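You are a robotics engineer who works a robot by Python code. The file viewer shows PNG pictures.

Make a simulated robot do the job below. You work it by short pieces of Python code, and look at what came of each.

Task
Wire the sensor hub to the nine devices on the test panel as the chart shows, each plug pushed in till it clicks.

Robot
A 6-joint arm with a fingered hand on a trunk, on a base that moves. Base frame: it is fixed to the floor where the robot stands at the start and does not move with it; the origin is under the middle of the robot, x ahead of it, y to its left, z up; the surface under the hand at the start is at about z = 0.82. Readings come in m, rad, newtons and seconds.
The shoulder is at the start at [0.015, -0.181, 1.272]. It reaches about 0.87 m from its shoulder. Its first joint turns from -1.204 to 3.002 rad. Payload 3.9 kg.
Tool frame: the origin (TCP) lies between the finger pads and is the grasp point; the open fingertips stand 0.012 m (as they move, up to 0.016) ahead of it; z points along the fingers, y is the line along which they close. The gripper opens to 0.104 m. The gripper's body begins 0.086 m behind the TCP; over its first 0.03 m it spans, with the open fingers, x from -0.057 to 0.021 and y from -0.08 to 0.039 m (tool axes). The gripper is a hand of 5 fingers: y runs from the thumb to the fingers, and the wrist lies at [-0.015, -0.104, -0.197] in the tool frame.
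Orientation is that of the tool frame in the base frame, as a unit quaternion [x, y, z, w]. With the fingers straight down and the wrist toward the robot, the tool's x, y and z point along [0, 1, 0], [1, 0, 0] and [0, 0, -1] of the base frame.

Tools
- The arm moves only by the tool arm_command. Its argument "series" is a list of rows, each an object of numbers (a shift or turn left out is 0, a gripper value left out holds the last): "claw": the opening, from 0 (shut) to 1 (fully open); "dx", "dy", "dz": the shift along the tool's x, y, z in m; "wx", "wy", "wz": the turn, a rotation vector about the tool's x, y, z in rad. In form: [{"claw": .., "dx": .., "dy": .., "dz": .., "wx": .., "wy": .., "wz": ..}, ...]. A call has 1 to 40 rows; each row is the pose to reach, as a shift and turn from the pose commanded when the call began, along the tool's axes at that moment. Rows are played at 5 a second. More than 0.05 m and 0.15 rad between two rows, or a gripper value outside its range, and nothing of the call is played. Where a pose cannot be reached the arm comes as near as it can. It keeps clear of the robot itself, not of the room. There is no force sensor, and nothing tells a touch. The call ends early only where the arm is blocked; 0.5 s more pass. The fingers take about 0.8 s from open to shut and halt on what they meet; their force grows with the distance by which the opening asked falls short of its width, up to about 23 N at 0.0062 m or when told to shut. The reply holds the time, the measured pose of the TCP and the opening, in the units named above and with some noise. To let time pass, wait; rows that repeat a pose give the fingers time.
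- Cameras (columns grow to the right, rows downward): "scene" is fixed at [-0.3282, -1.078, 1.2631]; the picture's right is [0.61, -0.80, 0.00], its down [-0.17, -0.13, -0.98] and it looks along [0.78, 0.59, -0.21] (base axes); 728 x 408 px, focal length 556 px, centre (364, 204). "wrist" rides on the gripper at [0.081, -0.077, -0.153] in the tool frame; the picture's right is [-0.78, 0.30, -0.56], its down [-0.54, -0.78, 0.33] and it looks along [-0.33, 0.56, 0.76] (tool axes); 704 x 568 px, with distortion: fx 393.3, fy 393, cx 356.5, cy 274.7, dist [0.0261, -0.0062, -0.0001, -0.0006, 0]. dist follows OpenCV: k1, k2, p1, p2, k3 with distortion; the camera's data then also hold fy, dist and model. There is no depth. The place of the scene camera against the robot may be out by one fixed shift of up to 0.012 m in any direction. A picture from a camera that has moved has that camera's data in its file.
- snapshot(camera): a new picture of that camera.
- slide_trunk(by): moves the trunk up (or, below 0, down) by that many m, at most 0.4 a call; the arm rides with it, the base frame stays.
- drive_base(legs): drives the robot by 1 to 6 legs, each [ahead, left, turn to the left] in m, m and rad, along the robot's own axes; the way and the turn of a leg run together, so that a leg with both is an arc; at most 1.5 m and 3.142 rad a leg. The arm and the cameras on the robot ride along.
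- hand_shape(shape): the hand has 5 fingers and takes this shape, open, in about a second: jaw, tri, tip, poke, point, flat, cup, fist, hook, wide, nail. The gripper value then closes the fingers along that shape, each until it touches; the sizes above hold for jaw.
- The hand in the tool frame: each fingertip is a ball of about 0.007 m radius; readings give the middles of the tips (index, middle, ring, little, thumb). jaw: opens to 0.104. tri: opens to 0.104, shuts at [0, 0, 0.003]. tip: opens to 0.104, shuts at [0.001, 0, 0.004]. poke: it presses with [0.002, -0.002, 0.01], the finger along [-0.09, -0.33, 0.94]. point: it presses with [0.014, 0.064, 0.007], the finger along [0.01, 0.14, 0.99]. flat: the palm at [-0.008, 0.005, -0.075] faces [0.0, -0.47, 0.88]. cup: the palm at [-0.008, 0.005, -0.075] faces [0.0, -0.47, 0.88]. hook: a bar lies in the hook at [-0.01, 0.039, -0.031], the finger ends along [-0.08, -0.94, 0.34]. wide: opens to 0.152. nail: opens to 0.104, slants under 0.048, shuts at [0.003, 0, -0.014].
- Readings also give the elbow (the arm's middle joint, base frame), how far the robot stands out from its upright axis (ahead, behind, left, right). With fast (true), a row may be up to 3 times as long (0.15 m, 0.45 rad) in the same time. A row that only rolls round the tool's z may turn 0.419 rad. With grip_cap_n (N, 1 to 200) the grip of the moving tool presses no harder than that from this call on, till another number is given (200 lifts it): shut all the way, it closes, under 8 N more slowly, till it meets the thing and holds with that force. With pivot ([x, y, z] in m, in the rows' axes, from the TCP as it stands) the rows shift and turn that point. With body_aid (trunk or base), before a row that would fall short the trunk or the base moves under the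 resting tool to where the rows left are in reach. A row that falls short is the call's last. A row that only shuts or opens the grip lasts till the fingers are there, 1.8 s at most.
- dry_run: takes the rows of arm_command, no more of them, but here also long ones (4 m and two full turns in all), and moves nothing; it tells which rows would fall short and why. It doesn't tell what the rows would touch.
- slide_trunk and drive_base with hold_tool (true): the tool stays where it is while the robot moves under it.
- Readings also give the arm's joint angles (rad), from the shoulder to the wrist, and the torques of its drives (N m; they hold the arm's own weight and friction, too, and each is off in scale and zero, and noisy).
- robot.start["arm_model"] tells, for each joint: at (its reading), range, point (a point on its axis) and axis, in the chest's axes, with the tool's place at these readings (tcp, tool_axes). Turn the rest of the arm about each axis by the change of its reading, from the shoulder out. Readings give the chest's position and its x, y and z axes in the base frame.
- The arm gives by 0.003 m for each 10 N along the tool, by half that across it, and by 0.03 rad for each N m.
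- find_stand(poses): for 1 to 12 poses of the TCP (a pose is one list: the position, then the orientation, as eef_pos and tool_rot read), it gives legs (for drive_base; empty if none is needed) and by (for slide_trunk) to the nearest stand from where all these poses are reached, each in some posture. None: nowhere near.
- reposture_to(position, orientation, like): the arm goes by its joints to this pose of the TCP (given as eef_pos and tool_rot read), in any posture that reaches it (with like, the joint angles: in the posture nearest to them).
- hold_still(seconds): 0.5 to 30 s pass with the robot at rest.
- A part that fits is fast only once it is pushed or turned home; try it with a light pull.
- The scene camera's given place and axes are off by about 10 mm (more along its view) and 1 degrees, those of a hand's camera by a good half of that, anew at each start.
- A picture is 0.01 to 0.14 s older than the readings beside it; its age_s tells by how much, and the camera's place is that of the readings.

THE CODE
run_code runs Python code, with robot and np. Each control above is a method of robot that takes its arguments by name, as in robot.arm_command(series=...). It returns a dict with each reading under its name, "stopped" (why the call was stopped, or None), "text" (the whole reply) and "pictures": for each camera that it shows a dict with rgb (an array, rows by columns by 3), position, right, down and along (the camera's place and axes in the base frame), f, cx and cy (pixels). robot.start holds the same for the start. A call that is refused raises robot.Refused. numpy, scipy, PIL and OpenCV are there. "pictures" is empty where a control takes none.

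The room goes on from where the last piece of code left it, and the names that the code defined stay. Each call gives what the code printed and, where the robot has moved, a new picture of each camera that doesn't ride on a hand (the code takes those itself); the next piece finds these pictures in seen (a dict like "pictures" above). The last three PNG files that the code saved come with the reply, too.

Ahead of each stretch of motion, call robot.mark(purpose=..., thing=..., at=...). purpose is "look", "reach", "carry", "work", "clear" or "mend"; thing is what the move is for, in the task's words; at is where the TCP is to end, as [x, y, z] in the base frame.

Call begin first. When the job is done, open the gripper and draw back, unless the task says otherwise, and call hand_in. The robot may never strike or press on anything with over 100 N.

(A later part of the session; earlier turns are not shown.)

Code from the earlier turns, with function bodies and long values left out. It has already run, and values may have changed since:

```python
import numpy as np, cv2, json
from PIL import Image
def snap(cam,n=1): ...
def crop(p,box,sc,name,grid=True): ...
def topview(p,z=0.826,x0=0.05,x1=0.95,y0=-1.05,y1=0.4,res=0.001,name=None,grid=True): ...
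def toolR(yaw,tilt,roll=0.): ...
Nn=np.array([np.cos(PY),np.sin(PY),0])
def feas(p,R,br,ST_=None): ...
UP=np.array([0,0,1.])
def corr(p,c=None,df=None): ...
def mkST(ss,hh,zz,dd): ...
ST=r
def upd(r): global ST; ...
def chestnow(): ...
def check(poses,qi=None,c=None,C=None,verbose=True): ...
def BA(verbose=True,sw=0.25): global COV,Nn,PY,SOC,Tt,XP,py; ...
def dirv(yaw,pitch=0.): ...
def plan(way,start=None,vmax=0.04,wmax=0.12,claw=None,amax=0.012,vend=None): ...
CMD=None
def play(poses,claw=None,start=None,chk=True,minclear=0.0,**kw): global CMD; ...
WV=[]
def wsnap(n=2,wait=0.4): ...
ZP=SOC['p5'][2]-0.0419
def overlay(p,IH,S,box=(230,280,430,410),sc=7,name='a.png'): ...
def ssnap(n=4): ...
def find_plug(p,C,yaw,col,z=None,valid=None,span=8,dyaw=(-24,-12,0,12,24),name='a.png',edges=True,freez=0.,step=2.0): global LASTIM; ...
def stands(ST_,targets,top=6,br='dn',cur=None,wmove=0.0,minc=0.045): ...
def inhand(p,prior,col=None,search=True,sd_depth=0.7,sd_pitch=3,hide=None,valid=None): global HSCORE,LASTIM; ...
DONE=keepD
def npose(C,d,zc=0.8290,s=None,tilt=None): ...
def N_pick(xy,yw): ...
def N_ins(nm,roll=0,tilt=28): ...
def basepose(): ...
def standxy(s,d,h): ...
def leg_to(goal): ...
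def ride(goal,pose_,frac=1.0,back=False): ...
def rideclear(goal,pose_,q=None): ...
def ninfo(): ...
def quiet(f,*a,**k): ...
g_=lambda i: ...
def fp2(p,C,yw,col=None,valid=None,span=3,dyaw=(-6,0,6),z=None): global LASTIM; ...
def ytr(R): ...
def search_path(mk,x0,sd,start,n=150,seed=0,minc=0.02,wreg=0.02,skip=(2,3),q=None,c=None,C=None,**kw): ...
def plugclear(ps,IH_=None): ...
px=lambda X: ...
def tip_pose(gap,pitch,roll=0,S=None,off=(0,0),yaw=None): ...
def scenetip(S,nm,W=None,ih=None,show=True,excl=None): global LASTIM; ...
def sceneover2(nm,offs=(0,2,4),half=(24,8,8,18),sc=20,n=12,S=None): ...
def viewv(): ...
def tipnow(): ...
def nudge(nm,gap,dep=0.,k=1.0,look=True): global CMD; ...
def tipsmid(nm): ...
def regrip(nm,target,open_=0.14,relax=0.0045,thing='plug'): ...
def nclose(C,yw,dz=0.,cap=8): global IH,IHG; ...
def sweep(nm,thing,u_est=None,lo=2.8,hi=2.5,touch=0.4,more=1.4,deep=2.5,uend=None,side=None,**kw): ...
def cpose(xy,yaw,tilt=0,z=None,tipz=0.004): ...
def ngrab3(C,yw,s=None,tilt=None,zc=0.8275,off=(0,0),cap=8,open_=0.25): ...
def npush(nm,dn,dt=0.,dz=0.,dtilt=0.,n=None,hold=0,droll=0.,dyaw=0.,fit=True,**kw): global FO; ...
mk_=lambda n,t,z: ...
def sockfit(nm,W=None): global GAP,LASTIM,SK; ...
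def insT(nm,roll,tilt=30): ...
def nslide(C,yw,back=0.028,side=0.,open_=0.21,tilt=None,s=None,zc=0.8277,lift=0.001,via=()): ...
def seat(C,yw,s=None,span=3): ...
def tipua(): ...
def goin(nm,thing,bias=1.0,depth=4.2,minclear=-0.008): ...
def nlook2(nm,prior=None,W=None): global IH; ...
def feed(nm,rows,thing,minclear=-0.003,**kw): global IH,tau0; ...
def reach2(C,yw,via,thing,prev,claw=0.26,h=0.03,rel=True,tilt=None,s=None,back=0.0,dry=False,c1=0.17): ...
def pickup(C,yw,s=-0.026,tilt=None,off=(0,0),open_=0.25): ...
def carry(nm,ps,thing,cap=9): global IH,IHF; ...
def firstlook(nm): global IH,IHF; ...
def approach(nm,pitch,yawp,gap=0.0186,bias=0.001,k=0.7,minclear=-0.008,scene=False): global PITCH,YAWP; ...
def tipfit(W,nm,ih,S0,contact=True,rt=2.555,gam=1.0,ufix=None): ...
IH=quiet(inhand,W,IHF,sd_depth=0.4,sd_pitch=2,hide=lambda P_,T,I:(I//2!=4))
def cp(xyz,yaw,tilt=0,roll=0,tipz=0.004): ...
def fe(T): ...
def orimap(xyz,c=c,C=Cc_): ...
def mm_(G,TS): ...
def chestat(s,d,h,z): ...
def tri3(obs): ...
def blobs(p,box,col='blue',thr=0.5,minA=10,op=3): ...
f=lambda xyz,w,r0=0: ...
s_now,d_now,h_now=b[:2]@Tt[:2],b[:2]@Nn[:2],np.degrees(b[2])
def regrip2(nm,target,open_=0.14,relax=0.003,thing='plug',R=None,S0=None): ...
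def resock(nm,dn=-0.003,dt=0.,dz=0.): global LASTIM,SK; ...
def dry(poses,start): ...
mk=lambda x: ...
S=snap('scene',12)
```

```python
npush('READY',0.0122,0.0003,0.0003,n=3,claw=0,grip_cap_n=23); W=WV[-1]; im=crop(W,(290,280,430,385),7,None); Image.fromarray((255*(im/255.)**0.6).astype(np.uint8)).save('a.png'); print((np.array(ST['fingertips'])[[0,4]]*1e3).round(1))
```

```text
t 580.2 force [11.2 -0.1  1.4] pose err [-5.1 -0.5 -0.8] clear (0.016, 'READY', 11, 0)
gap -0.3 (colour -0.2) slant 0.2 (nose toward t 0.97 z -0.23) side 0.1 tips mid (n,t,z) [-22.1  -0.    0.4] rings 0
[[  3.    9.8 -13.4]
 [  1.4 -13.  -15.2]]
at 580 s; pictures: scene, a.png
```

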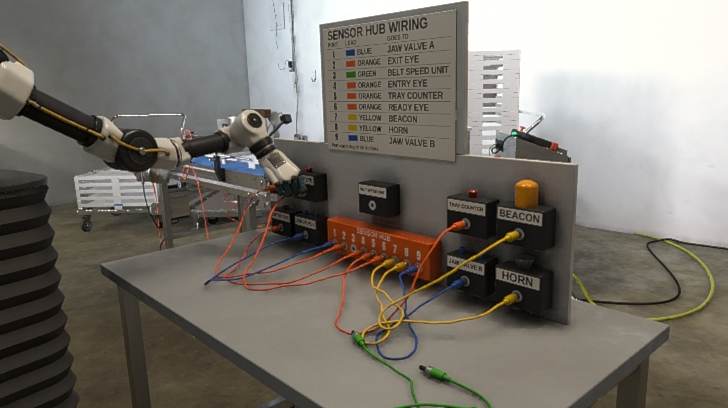

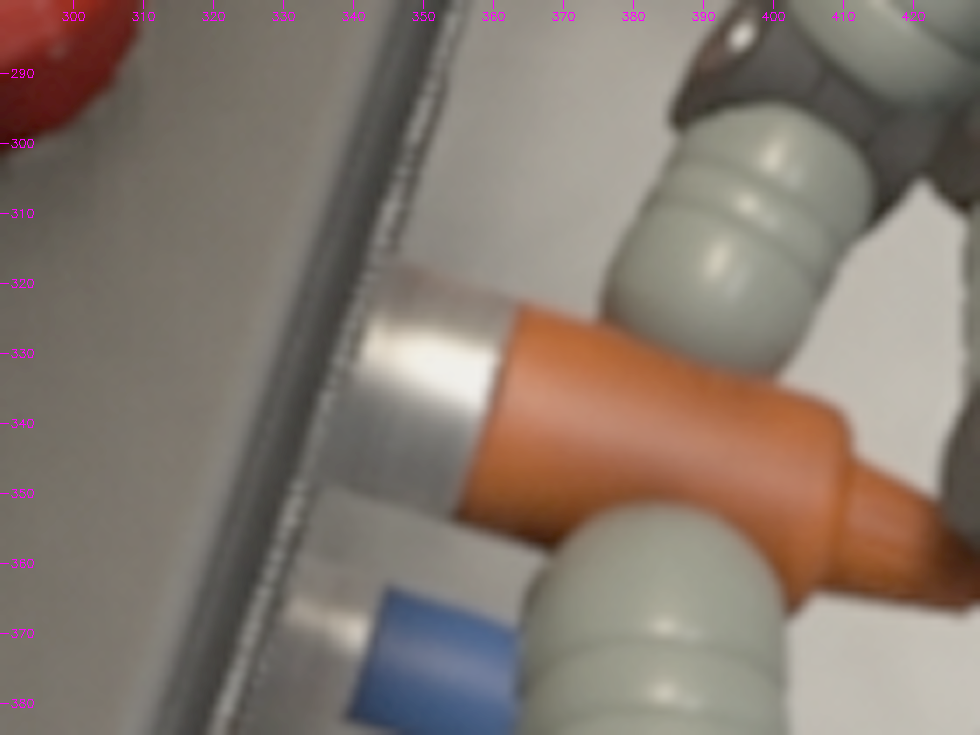

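```python
npush('READY',-0.0102,-0.0002,-0.0003,n=2,claw=0,grip_cap_n=16); W=wsnap(n=3,wait=0); im=crop(W,(290,280,430,385),7,None); Image.fromarray((255*(im/255.)**0.6).astype(np.uint8)).save('a.png')
S=ssnap(8); topview(corr(S),z=0.826,x0=0.15,x1=0.85,y0=-0.9,y1=0.2,res=0.0009,name='t.png'); crop(S,(200,200,540,408),4,'s.png')
```

```text
t 581.1 force [-2.9  0.4  2.8] pose err [ 1.5 -0.9 -0.5] clear (0.02, 'READY', 11, 0)
gap 0.9 (colour 0.8) slant 0.1 (nose toward t 0.97 z -0.22) side 0.0 tips mid (n,t,z) [-24.4  -0.3   1. ] rings 0
at 581 s; pictures: scene, a.png, t.png, s.png
```

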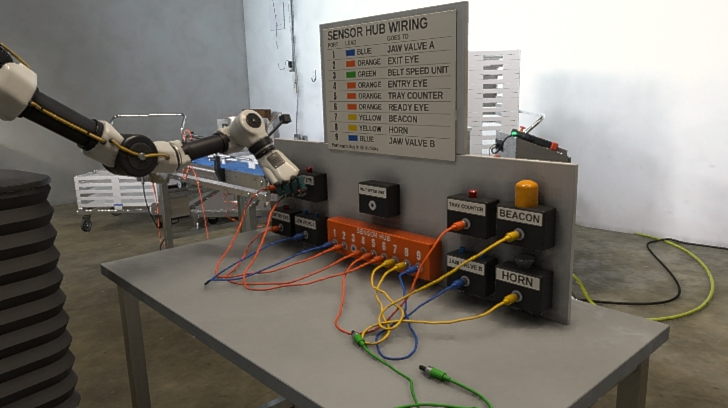

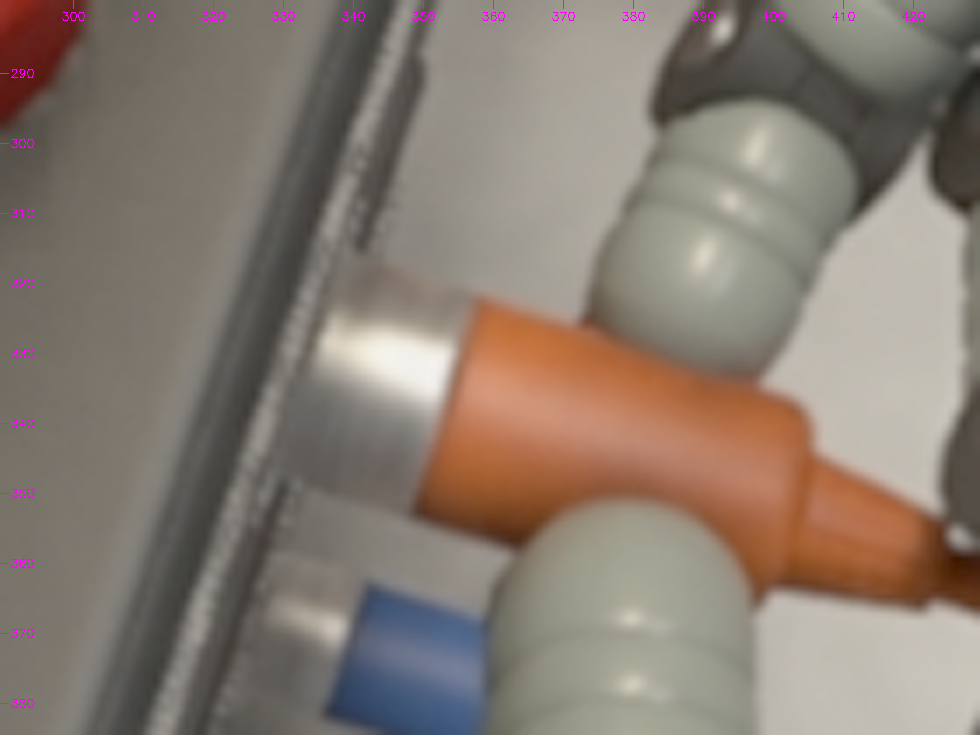

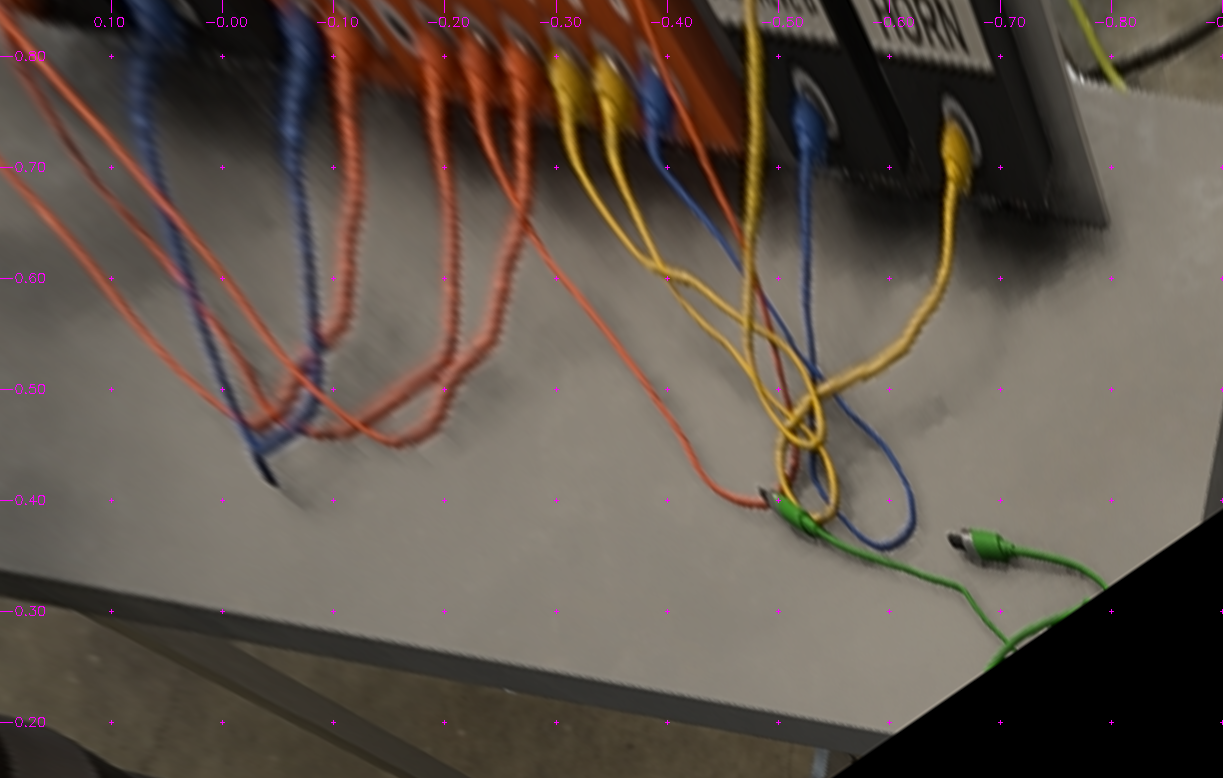

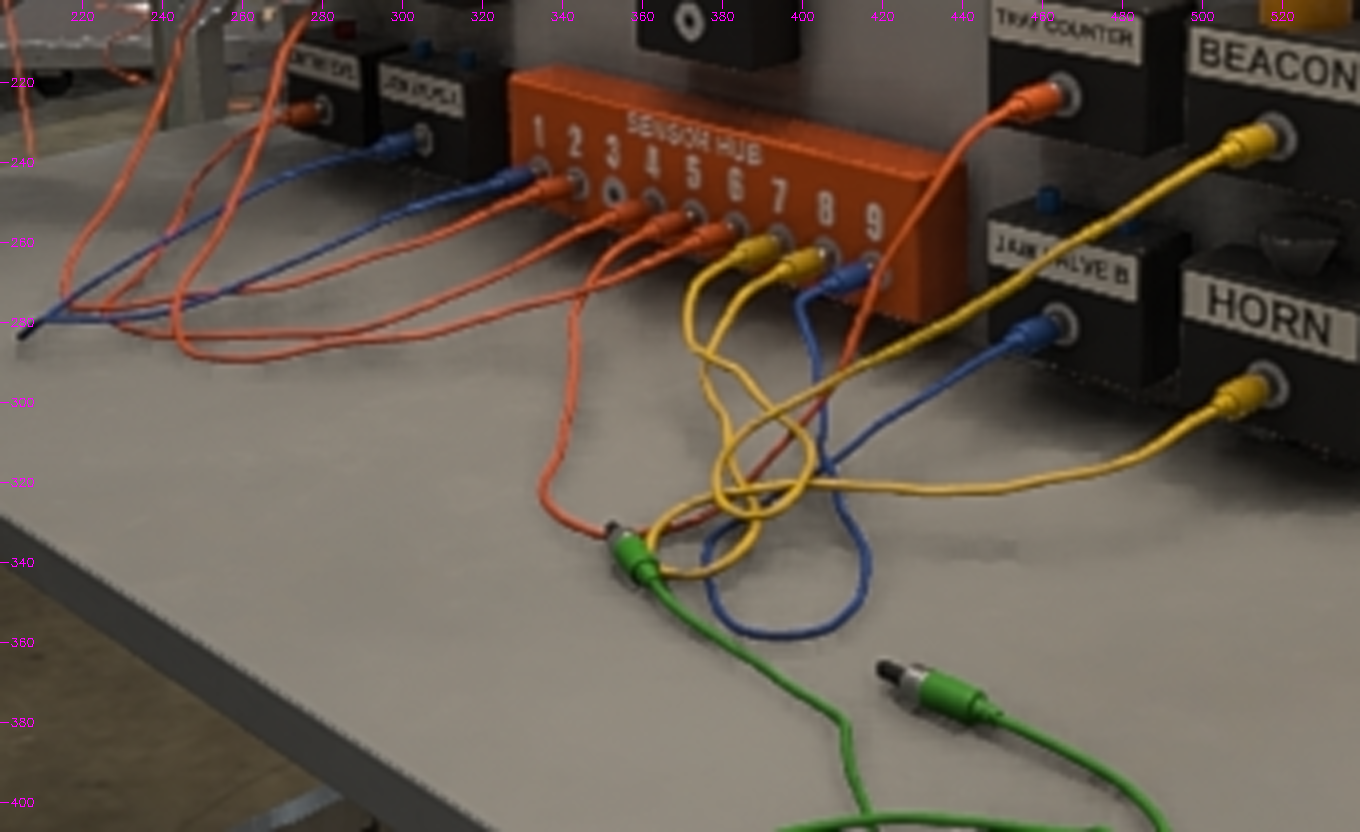

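```python
DONE.append('READY'); COL='green'
Gb,ygb=find_plug(S,np.array([0.36,-0.675,ZP]),82,'green',name='a.png',span=10,edges=False)
Ga,yga=find_plug(S,np.array([0.395,-0.503,ZP]),38,'green',name='w.png',span=8,edges=False)
GS=mkST(np.arange(-0.40,0.22,0.04),np.arange(-24,50,6),[-0.045,0.0,0.045,0.075],np.arange(-0.16,0.021,0.03)); cur=(s_now,d_now,h_now,0.045)
TG=N_pick(Gb,ygb)+N_ins('p3',3)+N_pick(Ga,yga)+N_ins('BELT',5)
print('all'); _=stands(GS,TG,cur=cur,wmove=0.1,top=8)
print('picks'); _=stands(GS,N_pick(Gb,ygb)+N_pick(Ga,yga),cur=cur,wmove=0.1)
print('sockets'); _=stands(GS,N_ins('p3',3)+N_ins('BELT',5),cur=cur,wmove=0.1)
```

```text
plug at [ 0.357  -0.6733  0.8287] yaw 82.7 shift [-2.7  1.7] 
plug at [ 0.392  -0.5029  0.8287] yaw 57.2 shift [ 2.2 -4.6] 
all
s 0.16 d 0.02 h 0 z 0.00 margins [-1.   -1.    0.51  0.51  0.29  0.26  0.44  0.6 ] clear [0.33 0.33 0.09 0.05 0.14 0.19 0.14 0.09]
s 0.16 d -0.01 h 0 z 0.00 margins [-1.   -1.    0.51  0.12  0.19  0.3   0.52  0.55] clear [0.35 0.35 0.09 0.06 0.14 0.19 0.14 0.09]
s 0.16 d -0.01 h 6 z 0.00 margins [-1.   -1.    0.63  0.42  0.2   0.22  0.45  0.63] clear [0.34 0.34 0.09 0.05 0.14 0.19 0.14 0.1 ]
s 0.12 d 0.02 h 0 z 0.04 margins [-1.   -1.    0.43  0.09  0.34  0.39  0.54  0.58] clear [0.34 0.34 0.1  0.06 0.14 0.19 0.14 0.1 ]
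s 0.16 d 0.02 h -6 z 0.00 margins [-1.   -1.    0.4   0.35  0.28  0.36  0.52  0.54] clear [0.35 0.35 0.09 0.05 0.14 0.19 0.13 0.09]
s 0.12 d 0.02 h 6 z 0.04 margins [-1.   -1.    0.53  0.41  0.36  0.05  0.47  0.62] clear [0.31 0.31 0.1  0.06 0.14 0.2  0.14 0.1 ]
s 0.12 d -0.01 h 0 z 0.00 margins [-1.   -1.    0.44  0.1   0.38  0.28  0.49  0.59] clear [0.35 0.35 0.09 0.06 0.14 0.19 0.14 0.1 ]
s 0.16 d -0.01 h -6 z -0.04 margins [-1.   -1.    0.4   0.29  0.33  0.34  0.48  0.54] clear [0.29 0.29 0.08 0.05 0.14 0.18 0.13 0.09]
picks
s -0.28 d -0.13 h 0 z -0.04 margins [0.61 0.64 0.59 0.62] clear [0.13 0.17 0.09 0.12]
s -0.32 d -0.16 h 6 z -0.04 margins [0.61 0.62 0.62 0.65] clear [0.13 0.17 0.09 0.12]
s -0.28 d -0.10 h 0 z -0.04 margins [0.65 0.63 0.6  0.59] clear [0.13 0.17 0.08 0.11]
s -0.32 d -0.13 h 6 z 0.00 margins [0.59 0.63 0.59 0.61] clear [0.13 0.18 0.1  0.13]
s -0.32 d -0.13 h 6 z -0.04 margins [0.62 0.59 0.62 0.64] clear [0.13 0.17 0.08 0.11]
s -0.24 d -0.10 h -6 z -0.04 margins [0.59 0.64 0.58 0.6 ] clear [0.13 0.16 0.09 0.12]
sockets
s 0.20 d 0.02 h 12 z 0.04 margins [0.75 0.54 0.51 0.64] clear [0.1  0.05 0.15 0.1 ]
s 0.20 d 0.02 h 18 z 0.04 margins [0.69 0.63 0.5  0.6 ] clear [0.1  0.05 0.16 0.11]
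s 0.16 d 0.02 h 18 z 0.07 margins [0.75 0.51 0.5  0.62] clear [0.11 0.06 0.16 0.11]
s 0.20 d 0.02 h 18 z 0.07 margins [0.77 0.47 0.58 0.65] clear [0.1  0.06 0.16 0.11]
s 0.20 d 0.02 h 0 z 0.00 margins [0.59 0.52 0.48 0.65] clear [0.09 0.04 0.14 0.09]
s 0.20 d -0.01 h 18 z 0.00 margins [0.61 0.62 0.46 0.56] clear [0.1  0.05 0.16 0.1 ]
at 581 s; pictures: a.png, w.png
```

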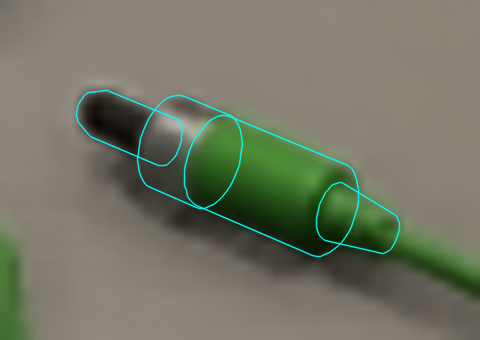

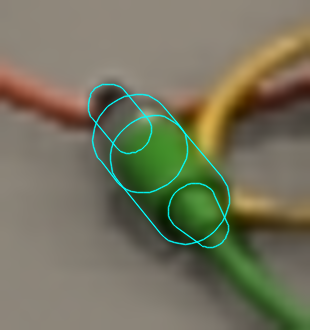

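```python
GS=mkST(np.arange(-0.24,0.22,0.04),np.arange(-24,44,6),[-0.045,0.0,0.045],np.arange(-0.13,0.021,0.03))
def mq(TS):
    ms=[];qs=[]
    for T in TS: m,Q=feas(T[0],T[1],'dn',GS); ms.append(m); qs.append(Q)
    return np.min(ms,0),qs[0]
mGb,qGb=mq(N_pick(Gb,ygb)); mP3,qP3=mq(N_ins('p3',3)); mBe,qBe=mq(N_ins('BELT',8)); mGa,qGa=mq(N_pick(Ga,45)); mGa2,_=mq(N_pick(Ga,20))
w=np.minimum(np.minimum(mP3,mBe),mGa)
for i in np.argsort(-w)[:10]: g=GS[i]; print('s %.2f d %.2f h %.0f z %.3f'%(g[4],g[5],np.degrees(g[2]),g[3]),np.round([mP3[i],mBe[i],mGa[i],mGa2[i]],2),'qGa',qGa[i].round(1),'qP3',qP3[i].round(1))
print()
w=np.minimum(mGb,0.45)-0.6*np.hypot(GS[:,4]-0.06,GS[:,5])-0.1*np.abs(GS[:,2])
for i in np.argsort(-w)[:8]: g=GS[i]; print('s %.2f d %.2f h %.0f z %.3f'%(g[4],g[5],np.degrees(g[2]),g[3]),np.round([mGb[i],mGa[i],mBe[i],mP3[i]],2),'qGb',qGb[i].round(1))
```

```text
s 0.20 d 0.02 h -12 z -0.045 [0.36 0.48 0.38 0.34] qGa [ 0.2  1.   0.   1.   1.5 -0.8  0.1] qP3 [ 0.7 -0.   0.   1.  -0.6 -1.3  1.8]
s 0.16 d 0.02 h -6 z 0.000 [0.35 0.49 0.32 0.22] qGa [-0.1  1.1  0.   1.1  1.6 -0.5  0.2] qP3 [ 0.6 -0.   0.   0.9 -0.7 -1.2  1.9]
s 0.16 d 0.02 h -12 z -0.045 [0.29 0.44 0.39 0.29] qGa [ 0.   1.   0.   1.3  1.4 -0.7  0.3] qP3 [ 0.7 -0.1  0.   1.  -0.7 -1.3  1.8]
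s 0.20 d 0.02 h -6 z 0.000 [0.32 0.53 0.28 0.26] qGa [ 0.2  1.   0.   0.8  1.7 -0.7 -0.2] qP3 [ 0.6  0.1  0.   0.9 -0.6 -1.2  1.9]
s 0.20 d -0.01 h -6 z -0.045 [0.26 0.46 0.32 0.09] qGa [ 0.2  1.1  0.   0.9  1.6 -0.7  0. ] qP3 [ 0.8  0.1  0.   0.9 -0.6 -1.3  1.9]
s 0.16 d -0.01 h -6 z -0.045 [ 0.29  0.46  0.25 -1.  ] qGa [-0.1  1.1  0.   1.2  1.5 -0.6  0.3] qP3 [ 0.8  0.   0.   0.9 -0.7 -1.3  1.9]
s 0.20 d 0.02 h 0 z 0.000 [ 0.52  0.46  0.23 -1.  ] qGa [-0.1  1.2  0.   0.8  2.1 -0.6 -0.2] qP3 [ 0.5  0.2  0.   1.1 -0.5 -1.3  1.9]
s 0.12 d 0.02 h -12 z -0.045 [0.21 0.37 0.32 0.27] qGa [-0.1  1.   0.   1.5  1.2 -0.6  0.6] qP3 [ 0.7 -0.2  0.   1.  -0.8 -1.3  1.9]
s 0.20 d -0.01 h 6 z 0.000 [ 0.38  0.49  0.2  -1.  ] qGa [-0.1  1.2  0.   0.7  2.2 -0.6 -0.4] qP3 [ 0.6  0.3  0.   1.  -0.4 -1.3  2. ]
s 0.12 d 0.02 h -6 z 0.000 [0.33 0.47 0.2  0.2 ] qGa [-0.2  1.1  0.   1.3  1.3 -0.4  0.5] qP3 [ 0.7 -0.1  0.   0.9 -0.7 -1.3  2. ]

s -0.12 d 0.02 h -12 z -0.045 [ 0.49  0.37 -1.   -1.  ] qGb [ 0.3  0.9  0.   1.1  1.6 -1.2 -0.4]
s -0.12 d 0.02 h -18 z -0.045 [ 0.49  0.43 -1.   -1.  ] qGb [ 0.5  0.7  0.   1.1  1.4 -1.3 -0.4]
s -0.16 d -0.01 h -6 z 0.000 [ 0.48  0.51 -1.   -1.  ] qGb [ 0.2  0.9  0.   1.1  1.6 -1.  -0.4]
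s -0.16 d 0.02 h -6 z 0.000 [ 0.49  0.42 -1.   -1.  ] qGb [ 0.1  1.   0.   1.2  1.7 -0.9 -0.4]
s -0.16 d 0.02 h 0 z 0.045 [ 0.44  0.54  0.07 -1.  ] qGb [-0.   1.   0.   1.1  1.8 -0.9 -0.6]
s -0.16 d -0.04 h -6 z -0.045 [ 0.49  0.46 -1.   -1.  ] qGb [ 0.3  0.9  0.   1.2  1.5 -1.1 -0.3]
s -0.16 d -0.01 h -6 z -0.045 [ 0.45  0.37 -1.   -1.  ] qGb [ 0.1  1.   0.   1.3  1.7 -1.  -0.3]
s -0.12 d -0.01 h -6 z -0.045 [ 0.42  0.41  0.04 -1.  ] qGb [ 0.3  1.   0.   1.1  1.7 -1.1 -0.4]
at 581 s; pictures: none, as the robot has not moved
```

```python
goal=standxy(-0.13,0.0,-10); DZ=0.08
d=dirv(np.radians(ygb)); gp,gR=npose(Gb,d); hov=(gp+UP*(0.04+DZ),gR); pre=ride(goal,hov,back=True); print(pre[0],ytr(pre[1]).round(1))
print(mm_(mkST([-0.13],[-10],[0.045-DZ],[0.0]),N_pick(Gb,ygb)+N_pick(Ga,45)).round(2).T)
c0=CMD; a=(c0[0]+Nn*0.002,c0[1]); first=(a[0]-Nn*0.018-a[1][:,2]*0.035,a[1])
mk=lambda x:[first,(np.array(x[:3]),toolR(x[3],x[4],x[5])),(np.array(x[6:9]),toolR(x[9],x[10],x[11])),pre]
best=None
for seed,x0 in enumerate([[0.62,-0.1,1.0,50,15,15,0.56,-0.18,0.96,90,15,15],[0.63,-0.1,1.0,60,10,20,0.58,-0.17,0.95,100,10,15]]):
    ps,x=search_path(mk,x0,[0.02,0.02,0.008,12,8,8,0.02,0.02,0.01,10,8,8],a,n=200,seed=seed,vmax=0.04,wmax=0.145)
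    if seed==0: ps0=ps
```

```text
[ 0.5198 -0.2152  0.9356] [92.9 29.   0. ]
[[0.47 0.5  0.56 0.43]]
cost 0.46 [ 0.619 -0.1    0.997 49.224 16.354 15.47   0.553 -0.184  0.962 82.638 22.057 16.355] 18 rows
{'err': 0.0001, 'margin': 0.4, 'sv': 0.063, 'jump': 0.2, 'clear': (0.02, 'plug READY', 9, 0), 'q': array([ 0.28,  0.94,  0.  ,  1.22,  1.56, -1.16, -0.28])}
cost 0.52 [  0.626  -0.101   1.     60.435  11.9    19.328   0.561  -0.173   0.946 101.714  11.598   8.325] 21 rows
{'err': 0.0001, 'margin': 0.36, 'sv': 0.063, 'jump': 0.2, 'clear': (0.02, 'plug READY', 9, 0), 'q': array([ 0.28,  0.94,  0.  ,  1.22,  1.56, -1.16, -0.28])}
at 581 s; pictures: none, as the robot has not moved
```

```python
ps=ps0; o=check([a,a]+ps); print('ride',rideclear(goal,pre,o['q'])); print(np.array([p[0] for p in ps]).round(3)[::3])
assert rideclear(goal,pre,o['q'])[0]>0.03
robot.mark(purpose='reach',thing='green plug for port 3',at=gp.tolist())
play([a,a]+ps,start=c0,claw=[0.16,0.22,0.22,0.22]+[0.26]*(len(ps)-2),minclear=-0.01,grip_cap_n=12)
r=upd(robot.drive_base(legs=[leg_to(goal)])); print(r['stopped'],basepose(),goal,r['eef_pos'],r['time_s'])
W=wsnap(n=3,wait=0.2); Image.fromarray(W['rgb']).save('w.png'); topview(corr(W),z=0.826,x0=0.12,x1=0.55,y0=-0.9,y1=-0.35,res=0.0006,name='t.png')
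```

```text
{'err': 0.0001, 'margin': 0.4, 'sv': 0.063, 'jump': 0.2, 'clear': (0.016, 'boot READY', 4, 0), 'q': array([ 0.28,  0.94,  0.  ,  1.22,  1.56, -1.16, -0.28])}
ride (0.113, 'table', 4)
[[ 0.713 -0.055  0.986]
 [ 0.674 -0.064  1.006]
 [ 0.648 -0.081  1.002]
 [ 0.621 -0.1    0.996]
 [ 0.575 -0.156  0.974]
 [ 0.532 -0.204  0.945]]
t 586.0 pos [ 0.5172 -0.2157  0.9383] err mm [-2.6 -0.5  2.7] mrad [-5.  4. -3.] gap 0.0261
None [-0.0182 -0.128  -0.168 ] [-0.0236 -0.1278 -0.1745] [0.3545, -0.6853, 0.9382] 589.5
at 590 s; pictures: scene, w.png, t.png
```

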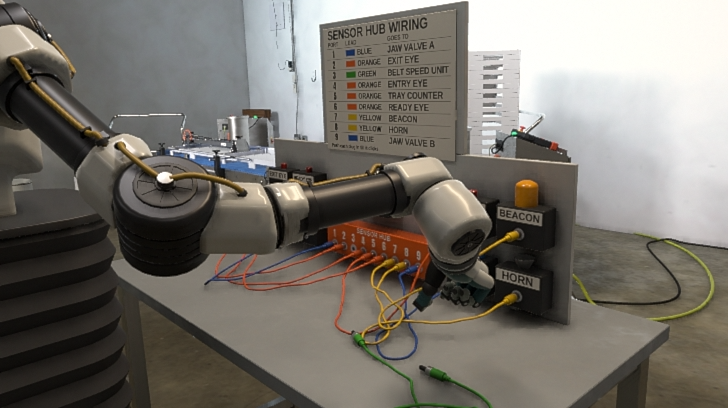

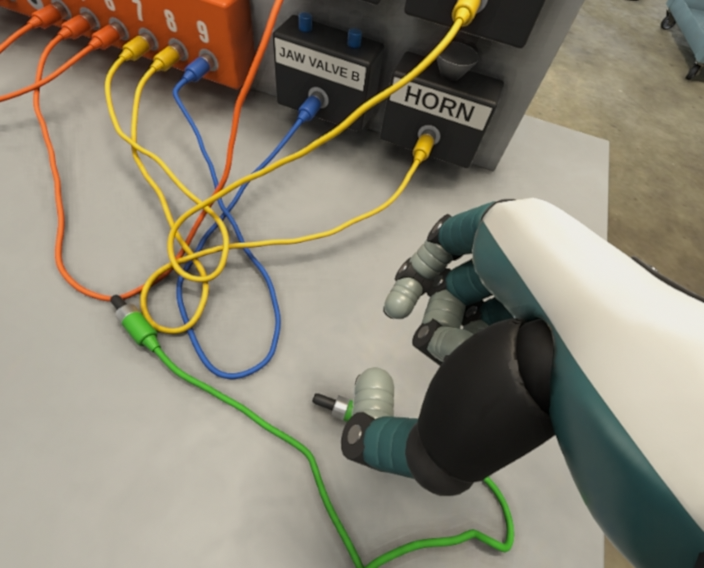

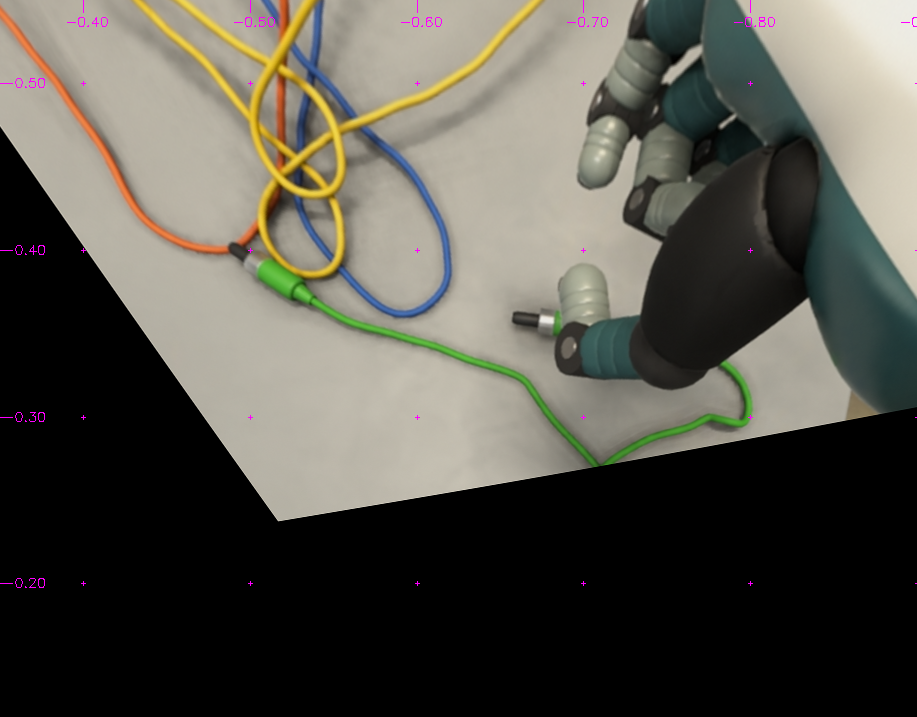

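```python
Ga,yga=find_plug(W,Ga,55,'green',name=None,span=8)
r=upd(robot.slide_trunk(by=-DZ)); print(r['eef_pos'],r['stopped'])
W=wsnap(n=3,wait=0.2); Image.fromarray(W['rgb']).save('w.png'); Gb,ygb=fp2(W,Gb,ygb,span=4); Image.fromarray(LASTIM).save('a.png')
```

```text
plug at [ 0.3922 -0.504   0.8287] yaw 56.4 shift [ 0.6 -1.4] n 101 med 0.15
[0.3545, -0.6868, 0.8602] None
plug at [ 0.3555 -0.6742  0.8287] yaw 82.2 shift [-1.7 -0.9] inliers 92
at 591 s; pictures: scene, w.png, a.png
```

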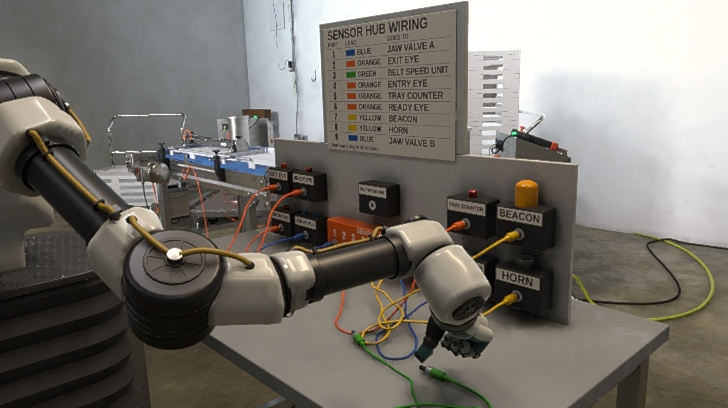

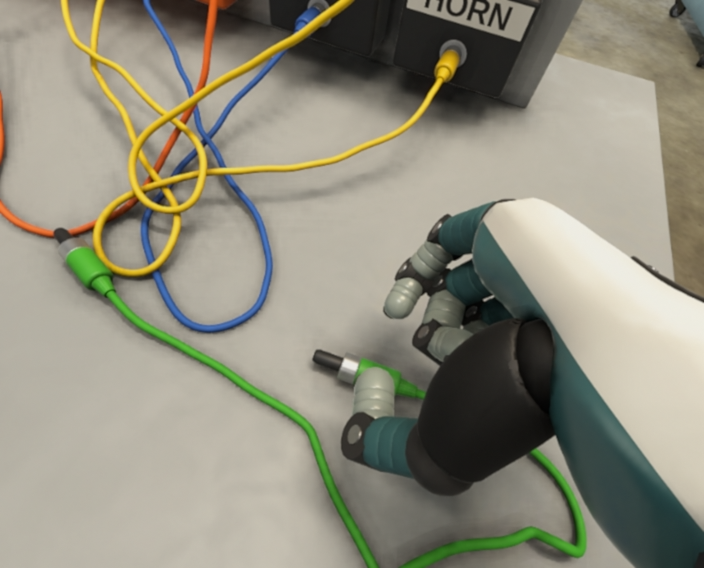

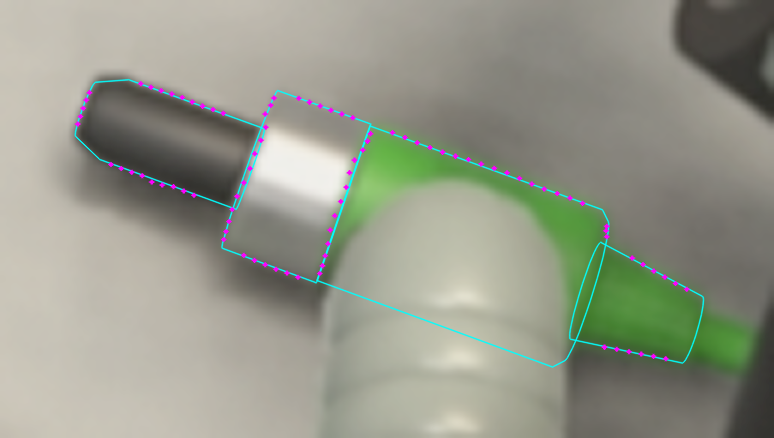

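```python
Cc,yc,zt=ngrab3(Gb,ygb,s=-0.0275,zc=0.8283,open_=0.24); crop(WV[-1],(250,230,480,420),4,'w.png')
```

```text
curled tips [[-8.0, -3.0, -47.0], [-24.0, -7.0, -55.0], [-36.0, -8.0, -62.0]] pos err [0.8 0.4 0.1]
plug at [ 0.3572 -0.6741  0.8287] yaw 83.2 shift [2.1 0.1] inliers 99
plug - pinch (tool) [ 0.6  0.4 -1. ] tips z [0.8275 0.8288]
at 593 s; pictures: scene, w.png
```

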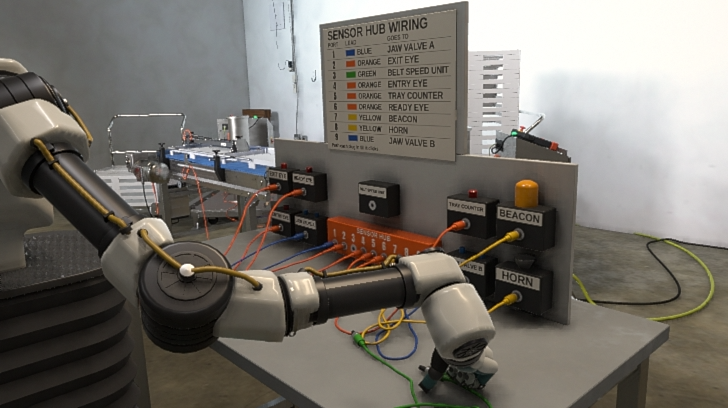

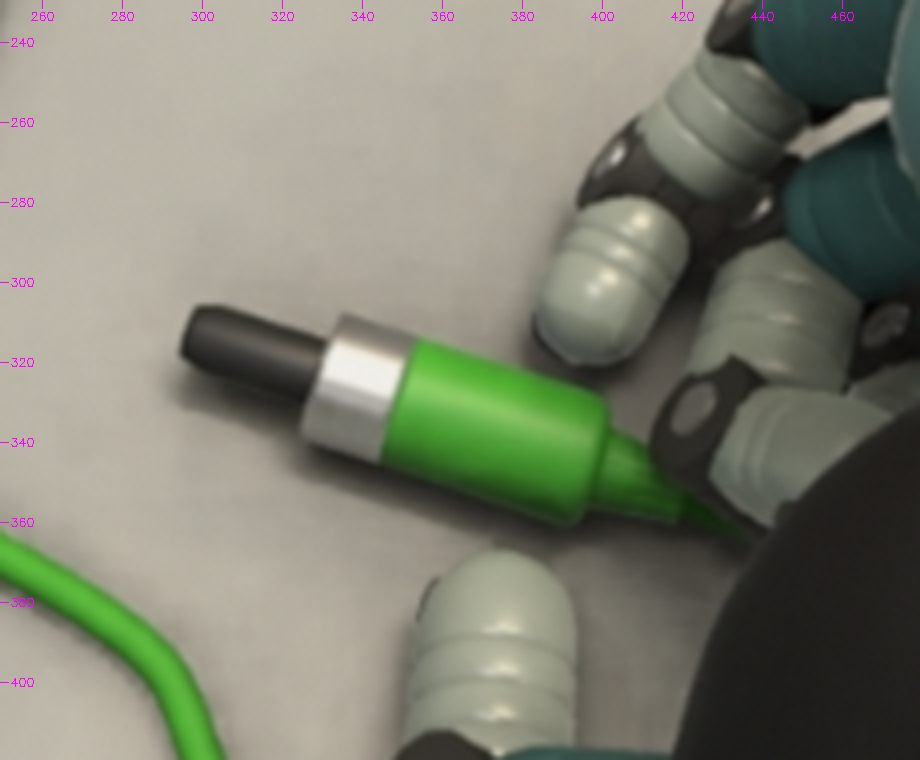

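```python
W=nclose(Cc,yc); overlay(W,IH,SOC['p7'],box=(265,280,435,390),sc=5,name='a.png')
zt_=0.045-DZ
GP=mkST([0.14,0.17,0.20],[-9,-5,0,5],[zt_],[0.0,0.015]); M=mm_(GP,N_ins('p3',3)+N_ins('BELT',8)+N_pick(Ga,50)+N_pick(np.array([0.42,-0.46]),30))
for i,g in enumerate(GP): print('s %.2f d %.3f h %.0f'%(g[4],g[5],np.degrees(g[2])),M[:,i].round(2))
```

```text
tcp off [ 1.6 -0.2 -1.1]
t 593.9 plug z 0.8281 tips above plug -1.5 1.1 tips s -26.6 y plug -1.3 tips 11.3 -14.8 level at tilt 28.3 yaw 4.8 reading 9.5
score 65
s 0.14 d 0.000 h -9 [0.31 0.2  0.47 0.46 0.44 0.4  0.59 0.44]
s 0.14 d 0.015 h -9 [0.31 0.33 0.44 0.46 0.43 0.35 0.54 0.3 ]
s 0.14 d 0.000 h -5 [ 0.38  0.4   0.43  0.54  0.38  0.17  0.42 -1.  ]
s 0.14 d 0.015 h -5 [ 0.38  0.39  0.39  0.55  0.36 -1.    0.33 -1.  ]
s 0.14 d 0.000 h 0 [ 0.48  0.48  0.37  0.53  0.21 -1.    0.1  -1.  ]
s 0.14 d 0.015 h 0 [ 0.48  0.48  0.33  0.48  0.16 -1.   -1.   -1.  ]
s 0.14 d 0.000 h 5 [ 0.57  0.58  0.31  0.47 -1.   -1.   -1.   -1.  ]
s 0.14 d 0.015 h 5 [ 0.54  0.58  0.27  0.42 -1.   -1.   -1.   -1.  ]
s 0.17 d 0.000 h -9 [0.37 0.2  0.5  0.5  0.38 0.4  0.53 0.43]
s 0.17 d 0.015 h -9 [0.36 0.37 0.46 0.52 0.39 0.37 0.49 0.3 ]
s 0.17 d 0.000 h -5 [0.44 0.4  0.45 0.59 0.36 0.3  0.38 0.03]
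s 0.17 d 0.015 h -5 [ 0.44  0.44  0.41  0.58  0.37  0.2   0.31 -1.  ]
s 0.17 d 0.000 h 0 [ 0.54  0.53  0.39  0.57  0.31 -1.    0.12 -1.  ]
s 0.17 d 0.015 h 0 [ 0.54  0.54  0.35  0.51  0.26 -1.   -1.   -1.  ]
s 0.17 d 0.000 h 5 [ 0.58  0.63  0.34  0.5   0.08 -1.   -1.   -1.  ]
s 0.17 d 0.015 h 5 [ 0.55  0.64  0.3   0.45 -1.   -1.   -1.   -1.  ]
s 0.20 d 0.000 h -9 [0.42 0.16 0.53 0.44 0.21 0.33 0.49 0.42]
s 0.20 d 0.015 h -9 [0.42 0.41 0.48 0.57 0.27 0.34 0.45 0.33]
s 0.20 d 0.000 h -5 [0.5  0.37 0.48 0.55 0.24 0.3  0.36 0.12]
s 0.20 d 0.015 h -5 [ 0.5   0.49  0.44  0.61  0.28  0.28  0.3  -1.  ]
s 0.20 d 0.000 h 0 [ 0.6   0.53  0.42  0.61  0.24  0.21  0.15 -1.  ]
s 0.20 d 0.015 h 0 [ 0.6   0.59  0.38  0.55  0.27  0.17  0.04 -1.  ]
s 0.20 d 0.000 h 5 [ 0.61  0.63  0.37  0.54  0.22 -1.   -1.   -1.  ]
s 0.20 d 0.015 h 5 [ 0.57  0.69  0.34  0.49  0.22 -1.   -1.   -1.  ]
at 594 s; pictures: scene, a.png
```

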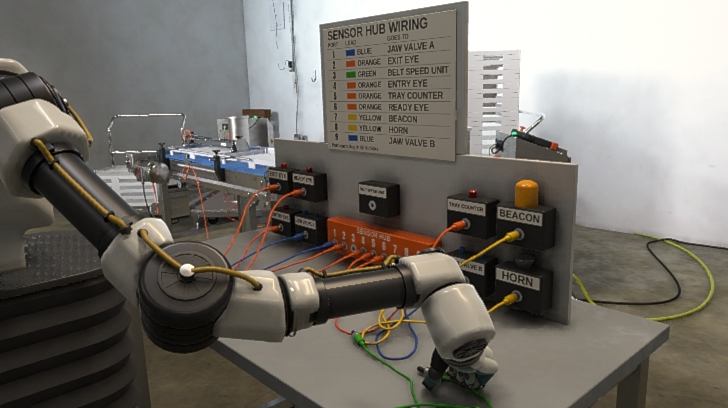

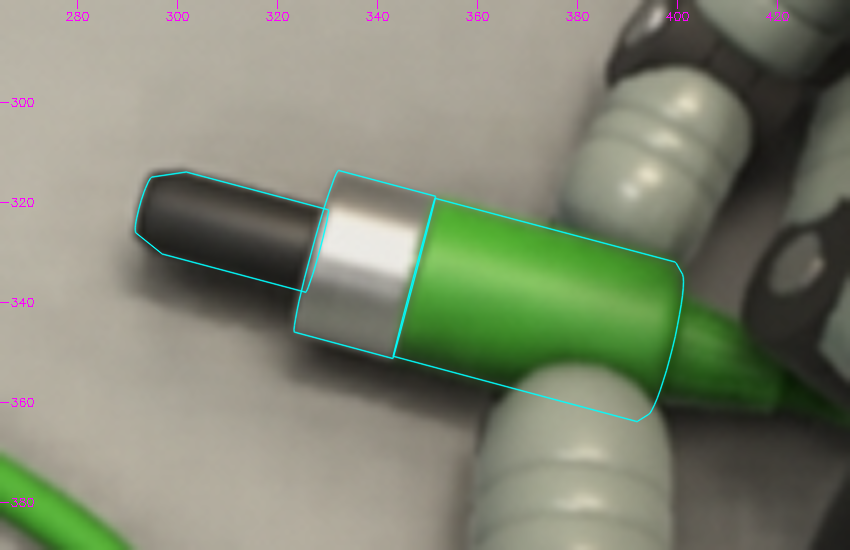

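```python
goal=standxy(0.175,0.012,-9); c0=CMD
lift=(np.array([0.292,-0.672,0.872]),toolR(76,28,3))
psL=plan([(c0[0]+UP*0.028+np.array([-0.008,0.002,0]),c0[1]),lift],start=c0,vmax=0.025,wmax=0.1,amax=0.008); o=check(psL); print(len(psL),'ride',rideclear(goal,lift,o['q']))
e=ride(goal,lift); print(e[0],ytr(e[1]).round(1)); c1_,C1_=ride(goal,chestnow())
nm='p3'; SK=SOC[nm].copy(); ROLL=3; PITCH=0; YAWP=1; pre=tip_pose(0.040,PITCH,ROLL); print(pre[0],ytr(pre[1]).round(1))
mk=lambda x:[(np.array(x[:3]),toolR(x[3],x[4],x[5])),(np.array(x[6:9]),toolR(x[9],x[10],x[11])),(pre[0]-Nn*0.03+UP*0.018,pre[1]),pre]
X0=[0.43,-0.30,0.885,62,27,8,0.54,-0.245,0.892,25,27,6]; SD=[0.02,0.02,0.005,10,4,6,0.02,0.015,0.005,10,4,6]
ps,x=search_path(mk,X0,SD,e,n=200,q=o['q'],c=c1_,C=C1_,minc=0.012,vmax=0.03,wmax=0.12,amax=0.008,vend=0.006); print(plugclear(ps))
print([check([tip_pose(g,PITCH,ROLL)],qi=np.array([0.7,0,0,1,-0.6,-1.3,1.8]),c=c1_,C=C1_,verbose=False)['clear'] for g in (0.04,0.03,0.02,0.01)])
```

```text
{'err': 0.0001, 'margin': 0.72, 'sv': 0.019, 'jump': 0.2, 'clear': (0.0, 'table', 4, 0), 'q': array([-0.39,  1.51,  0.  ,  1.6 ,  2.14, -0.56, -0.18])}
6 ride (0.049, 'table', 4)
[ 0.3596 -0.3707  0.872 ] [76.6 28.   3. ]
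[ 0.6453 -0.2436  0.8561] [-14.2  28.2   3. ]
cost 1.63 [ 0.441 -0.324  0.883 81.817 31.137  9.998  0.546 -0.245  0.891 26.618 27.352  7.624] 22 rows
{'err': 0.0001, 'margin': 0.36, 'sv': 0.027, 'jump': 0.2, 'clear': (0.019, 'boot p2', 11, 21), 'q': array([ 0.77, -0.04,  0.  ,  0.87, -0.71, -1.27,  1.96])}
(0.023, 'hub', 0, 21)
[(0.019, 'boot p2', 11, 0), (0.009, 'boot p2', 11, 0), (-0.0, 'boot p2', 11, 0), (-0.007, 'boot p4', 9, 0)]
at 594 s; pictures: none, as the robot has not moved
```

```python
for xyz in [(0.30,-0.68,0.865),(0.31,-0.69,0.865)]:
  for o_ in [(83,28,0),(83,28,12),(90,28,8),(83,22,10),(95,25,12),(75,25,18)]:
    lift=(np.array(xyz),toolR(*o_)); psL=plan([(c0[0]+UP*0.025+np.array([-0.008,0.002,0]),c0[1]),lift],start=c0,vmax=0.025,wmax=0.1,amax=0.008); print(xyz,o_,end=' '); o=check(psL)
```

```text
(0.3, -0.68, 0.865) (83, 28, 0) {'err': 0.0001, 'margin': 0.87, 'sv': 0.045, 'jump': 0.13, 'clear': (-0.001, 'table', 4, 0), 'q': array([-0.12,  1.27,  0.  ,  1.47,  1.95, -0.85, -0.29])}
(0.3, -0.68, 0.865) (83, 28, 12) {'err': 0.0, 'margin': 0.8, 'sv': 0.056, 'jump': 0.09, 'clear': (-0.001, 'table', 4, 0), 'q': array([ 0.12,  1.11,  0.  ,  1.41,  1.6 , -1.21, -0.08])}
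(0.3, -0.68, 0.865) (90, 28, 8) {'err': 0.0001, 'margin': 0.75, 'sv': 0.057, 'jump': 0.07, 'clear': (-0.001, 'table', 4, 0), 'q': array([ 0.16,  1.09,  0.  ,  1.35,  1.66, -1.25, -0.26])}
(0.3, -0.68, 0.865) (83, 22, 10) {'err': 0.0, 'margin': 0.87, 'sv': 0.052, 'jump': 0.12, 'clear': (-0.001, 'table', 4, 0), 'q': array([ 0.02,  1.16,  0.  ,  1.52,  1.56, -1.09, -0.04])}
(0.3, -0.68, 0.865) (95, 25, 12) {'err': 0.0, 'margin': 0.59, 'sv': 0.06, 'jump': 0.08, 'clear': (-0.001, 'table', 4, 0), 'q': array([ 0.28,  1.01,  0.  ,  1.32,  1.5 , -1.42, -0.3 ])}
(0.3, -0.68, 0.865) (75, 25, 18) {'err': 0.0, 'margin': 0.76, 'sv': 0.057, 'jump': 0.14, 'clear': (-0.0, 'table', 4, 0), 'q': array([ 0.12,  1.09,  0.  ,  1.48,  1.45, -1.25,  0.16])}
(0.31, -0.69, 0.865) (83, 28, 0) {'err': 0.0001, 'margin': 0.87, 'sv': 0.052, 'jump': 0.12, 'clear': (0.0, 'table', 4, 0), 'q': array([-0.01,  1.19,  0.  ,  1.4 ,  1.85, -0.95, -0.29])}
(0.31, -0.69, 0.865) (83, 28, 12) {'err': 0.0, 'margin': 0.72, 'sv': 0.058, 'jump': 0.08, 'clear': (-0.001, 'table', 4, 0), 'q': array([ 0.23,  1.04,  0.  ,  1.33,  1.54, -1.29, -0.11])}
(0.31, -0.69, 0.865) (90, 28, 8) {'err': 0.0001, 'margin': 0.68, 'sv': 0.058, 'jump': 0.08, 'clear': (-0.001, 'table', 4, 0), 'q': array([ 0.27,  1.03,  0.  ,  1.26,  1.59, -1.33, -0.3 ])}
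(0.31, -0.69, 0.865) (83, 22, 10) {'err': 0.0001, 'margin': 0.83, 'sv': 0.057, 'jump': 0.1, 'clear': (-0.001, 'table', 4, 0), 'q': array([ 0.13,  1.09,  0.  ,  1.45,  1.49, -1.18, -0.08])}
(0.31, -0.69, 0.865) (95, 25, 12) {'err': 0.0, 'margin': 0.53, 'sv': 0.059, 'jump': 0.1, 'clear': (-0.001, 'table', 4, 0), 'q': array([ 0.38,  0.96,  0.  ,  1.23,  1.43, -1.48, -0.34])}
(0.31, -0.69, 0.865) (75, 25, 18) {'err': 0.0, 'margin': 0.69, 'sv': 0.06, 'jump': 0.12, 'clear': (-0.0, 'table', 4, 0), 'q': array([ 0.22,  1.03,  0.  ,  1.39,  1.38, -1.32,  0.11])}
at 594 s; pictures: none, as the robot has not moved
```

```python
lift=(np.array([0.295,-0.675,0.866]),toolR(84,27,10)); psL=plan([(c0[0]+UP*0.025+np.array([-0.008,0.002,0]),c0[1]),lift],start=c0,vmax=0.025,wmax=0.1,amax=0.008); o=check(psL); print(rideclear(goal,lift,o['q']))
e=ride(goal,lift); print(e[0])
X0=[0.45,-0.31,0.878,75,28,12,0.55,-0.245,0.888,30,27,10]
ps,x=search_path(mk,X0,SD,e,n=240,q=o['q'],c=c1_,C=C1_,minc=0.012,vmax=0.03,wmax=0.12,amax=0.008,vend=0.006); print(plugclear(ps))
```

```text
{'err': 0.0, 'margin': 0.87, 'sv': 0.052, 'jump': 0.1, 'clear': (-0.0, 'table', 4, 0), 'q': array([ 0.03,  1.17,  0.  ,  1.47,  1.68, -1.11, -0.1 ])}
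(0.043, 'table', 4)
[ 0.3627 -0.3736  0.866 ]
cost 0.44 [ 0.45  -0.31   0.878 73.629 28.    12.     0.55  -0.245  0.888 30.    27.449 12.185] 22 rows
{'err': 0.0, 'margin': 0.36, 'sv': 0.053, 'jump': 0.16, 'clear': (0.019, 'boot p2', 11, 21), 'q': array([ 0.77, -0.04,  0.  ,  0.87, -0.71, -1.27,  1.96])}
(0.023, 'hub', 0, 21)
at 594 s; pictures: none, as the robot has not moved
```

```python
robot.mark(purpose='carry',thing='green plug to port 3',at=pre[0].tolist())
play(psL,start=c0,claw=0,grip_cap_n=10,minclear=-0.014)
r=upd(robot.drive_base(legs=[leg_to(goal)])); print(r['stopped'],basepose(),goal,r['eef_pos'],r['time_s'])
W=wsnap(n=3,wait=0.2); Image.fromarray(W['rgb']).save('w.png'); IH=quiet(inhand,W,IH,sd_depth=1.5,sd_pitch=5); ninfo(); print(HSCORE)
```

```text
t 595.6 pos [ 0.2953 -0.6729  0.8651] err mm [ 0.3  2.1 -0.9] mrad [0. 0. 2.] gap 0.0087
None [ 0.0461  0.1804 -0.164 ] [ 0.0435  0.1699 -0.1571] [0.3622, -0.3685, 0.8667] 598.1
t 598.1 plug z 0.8774 tips above plug -1.3 0.4 tips s -26.8 y plug -1.4 tips 11.3 -14.6 level at tilt 27.3 yaw 4.0 reading 8.8
74.80198951931021
at 598 s; pictures: scene, w.png
```

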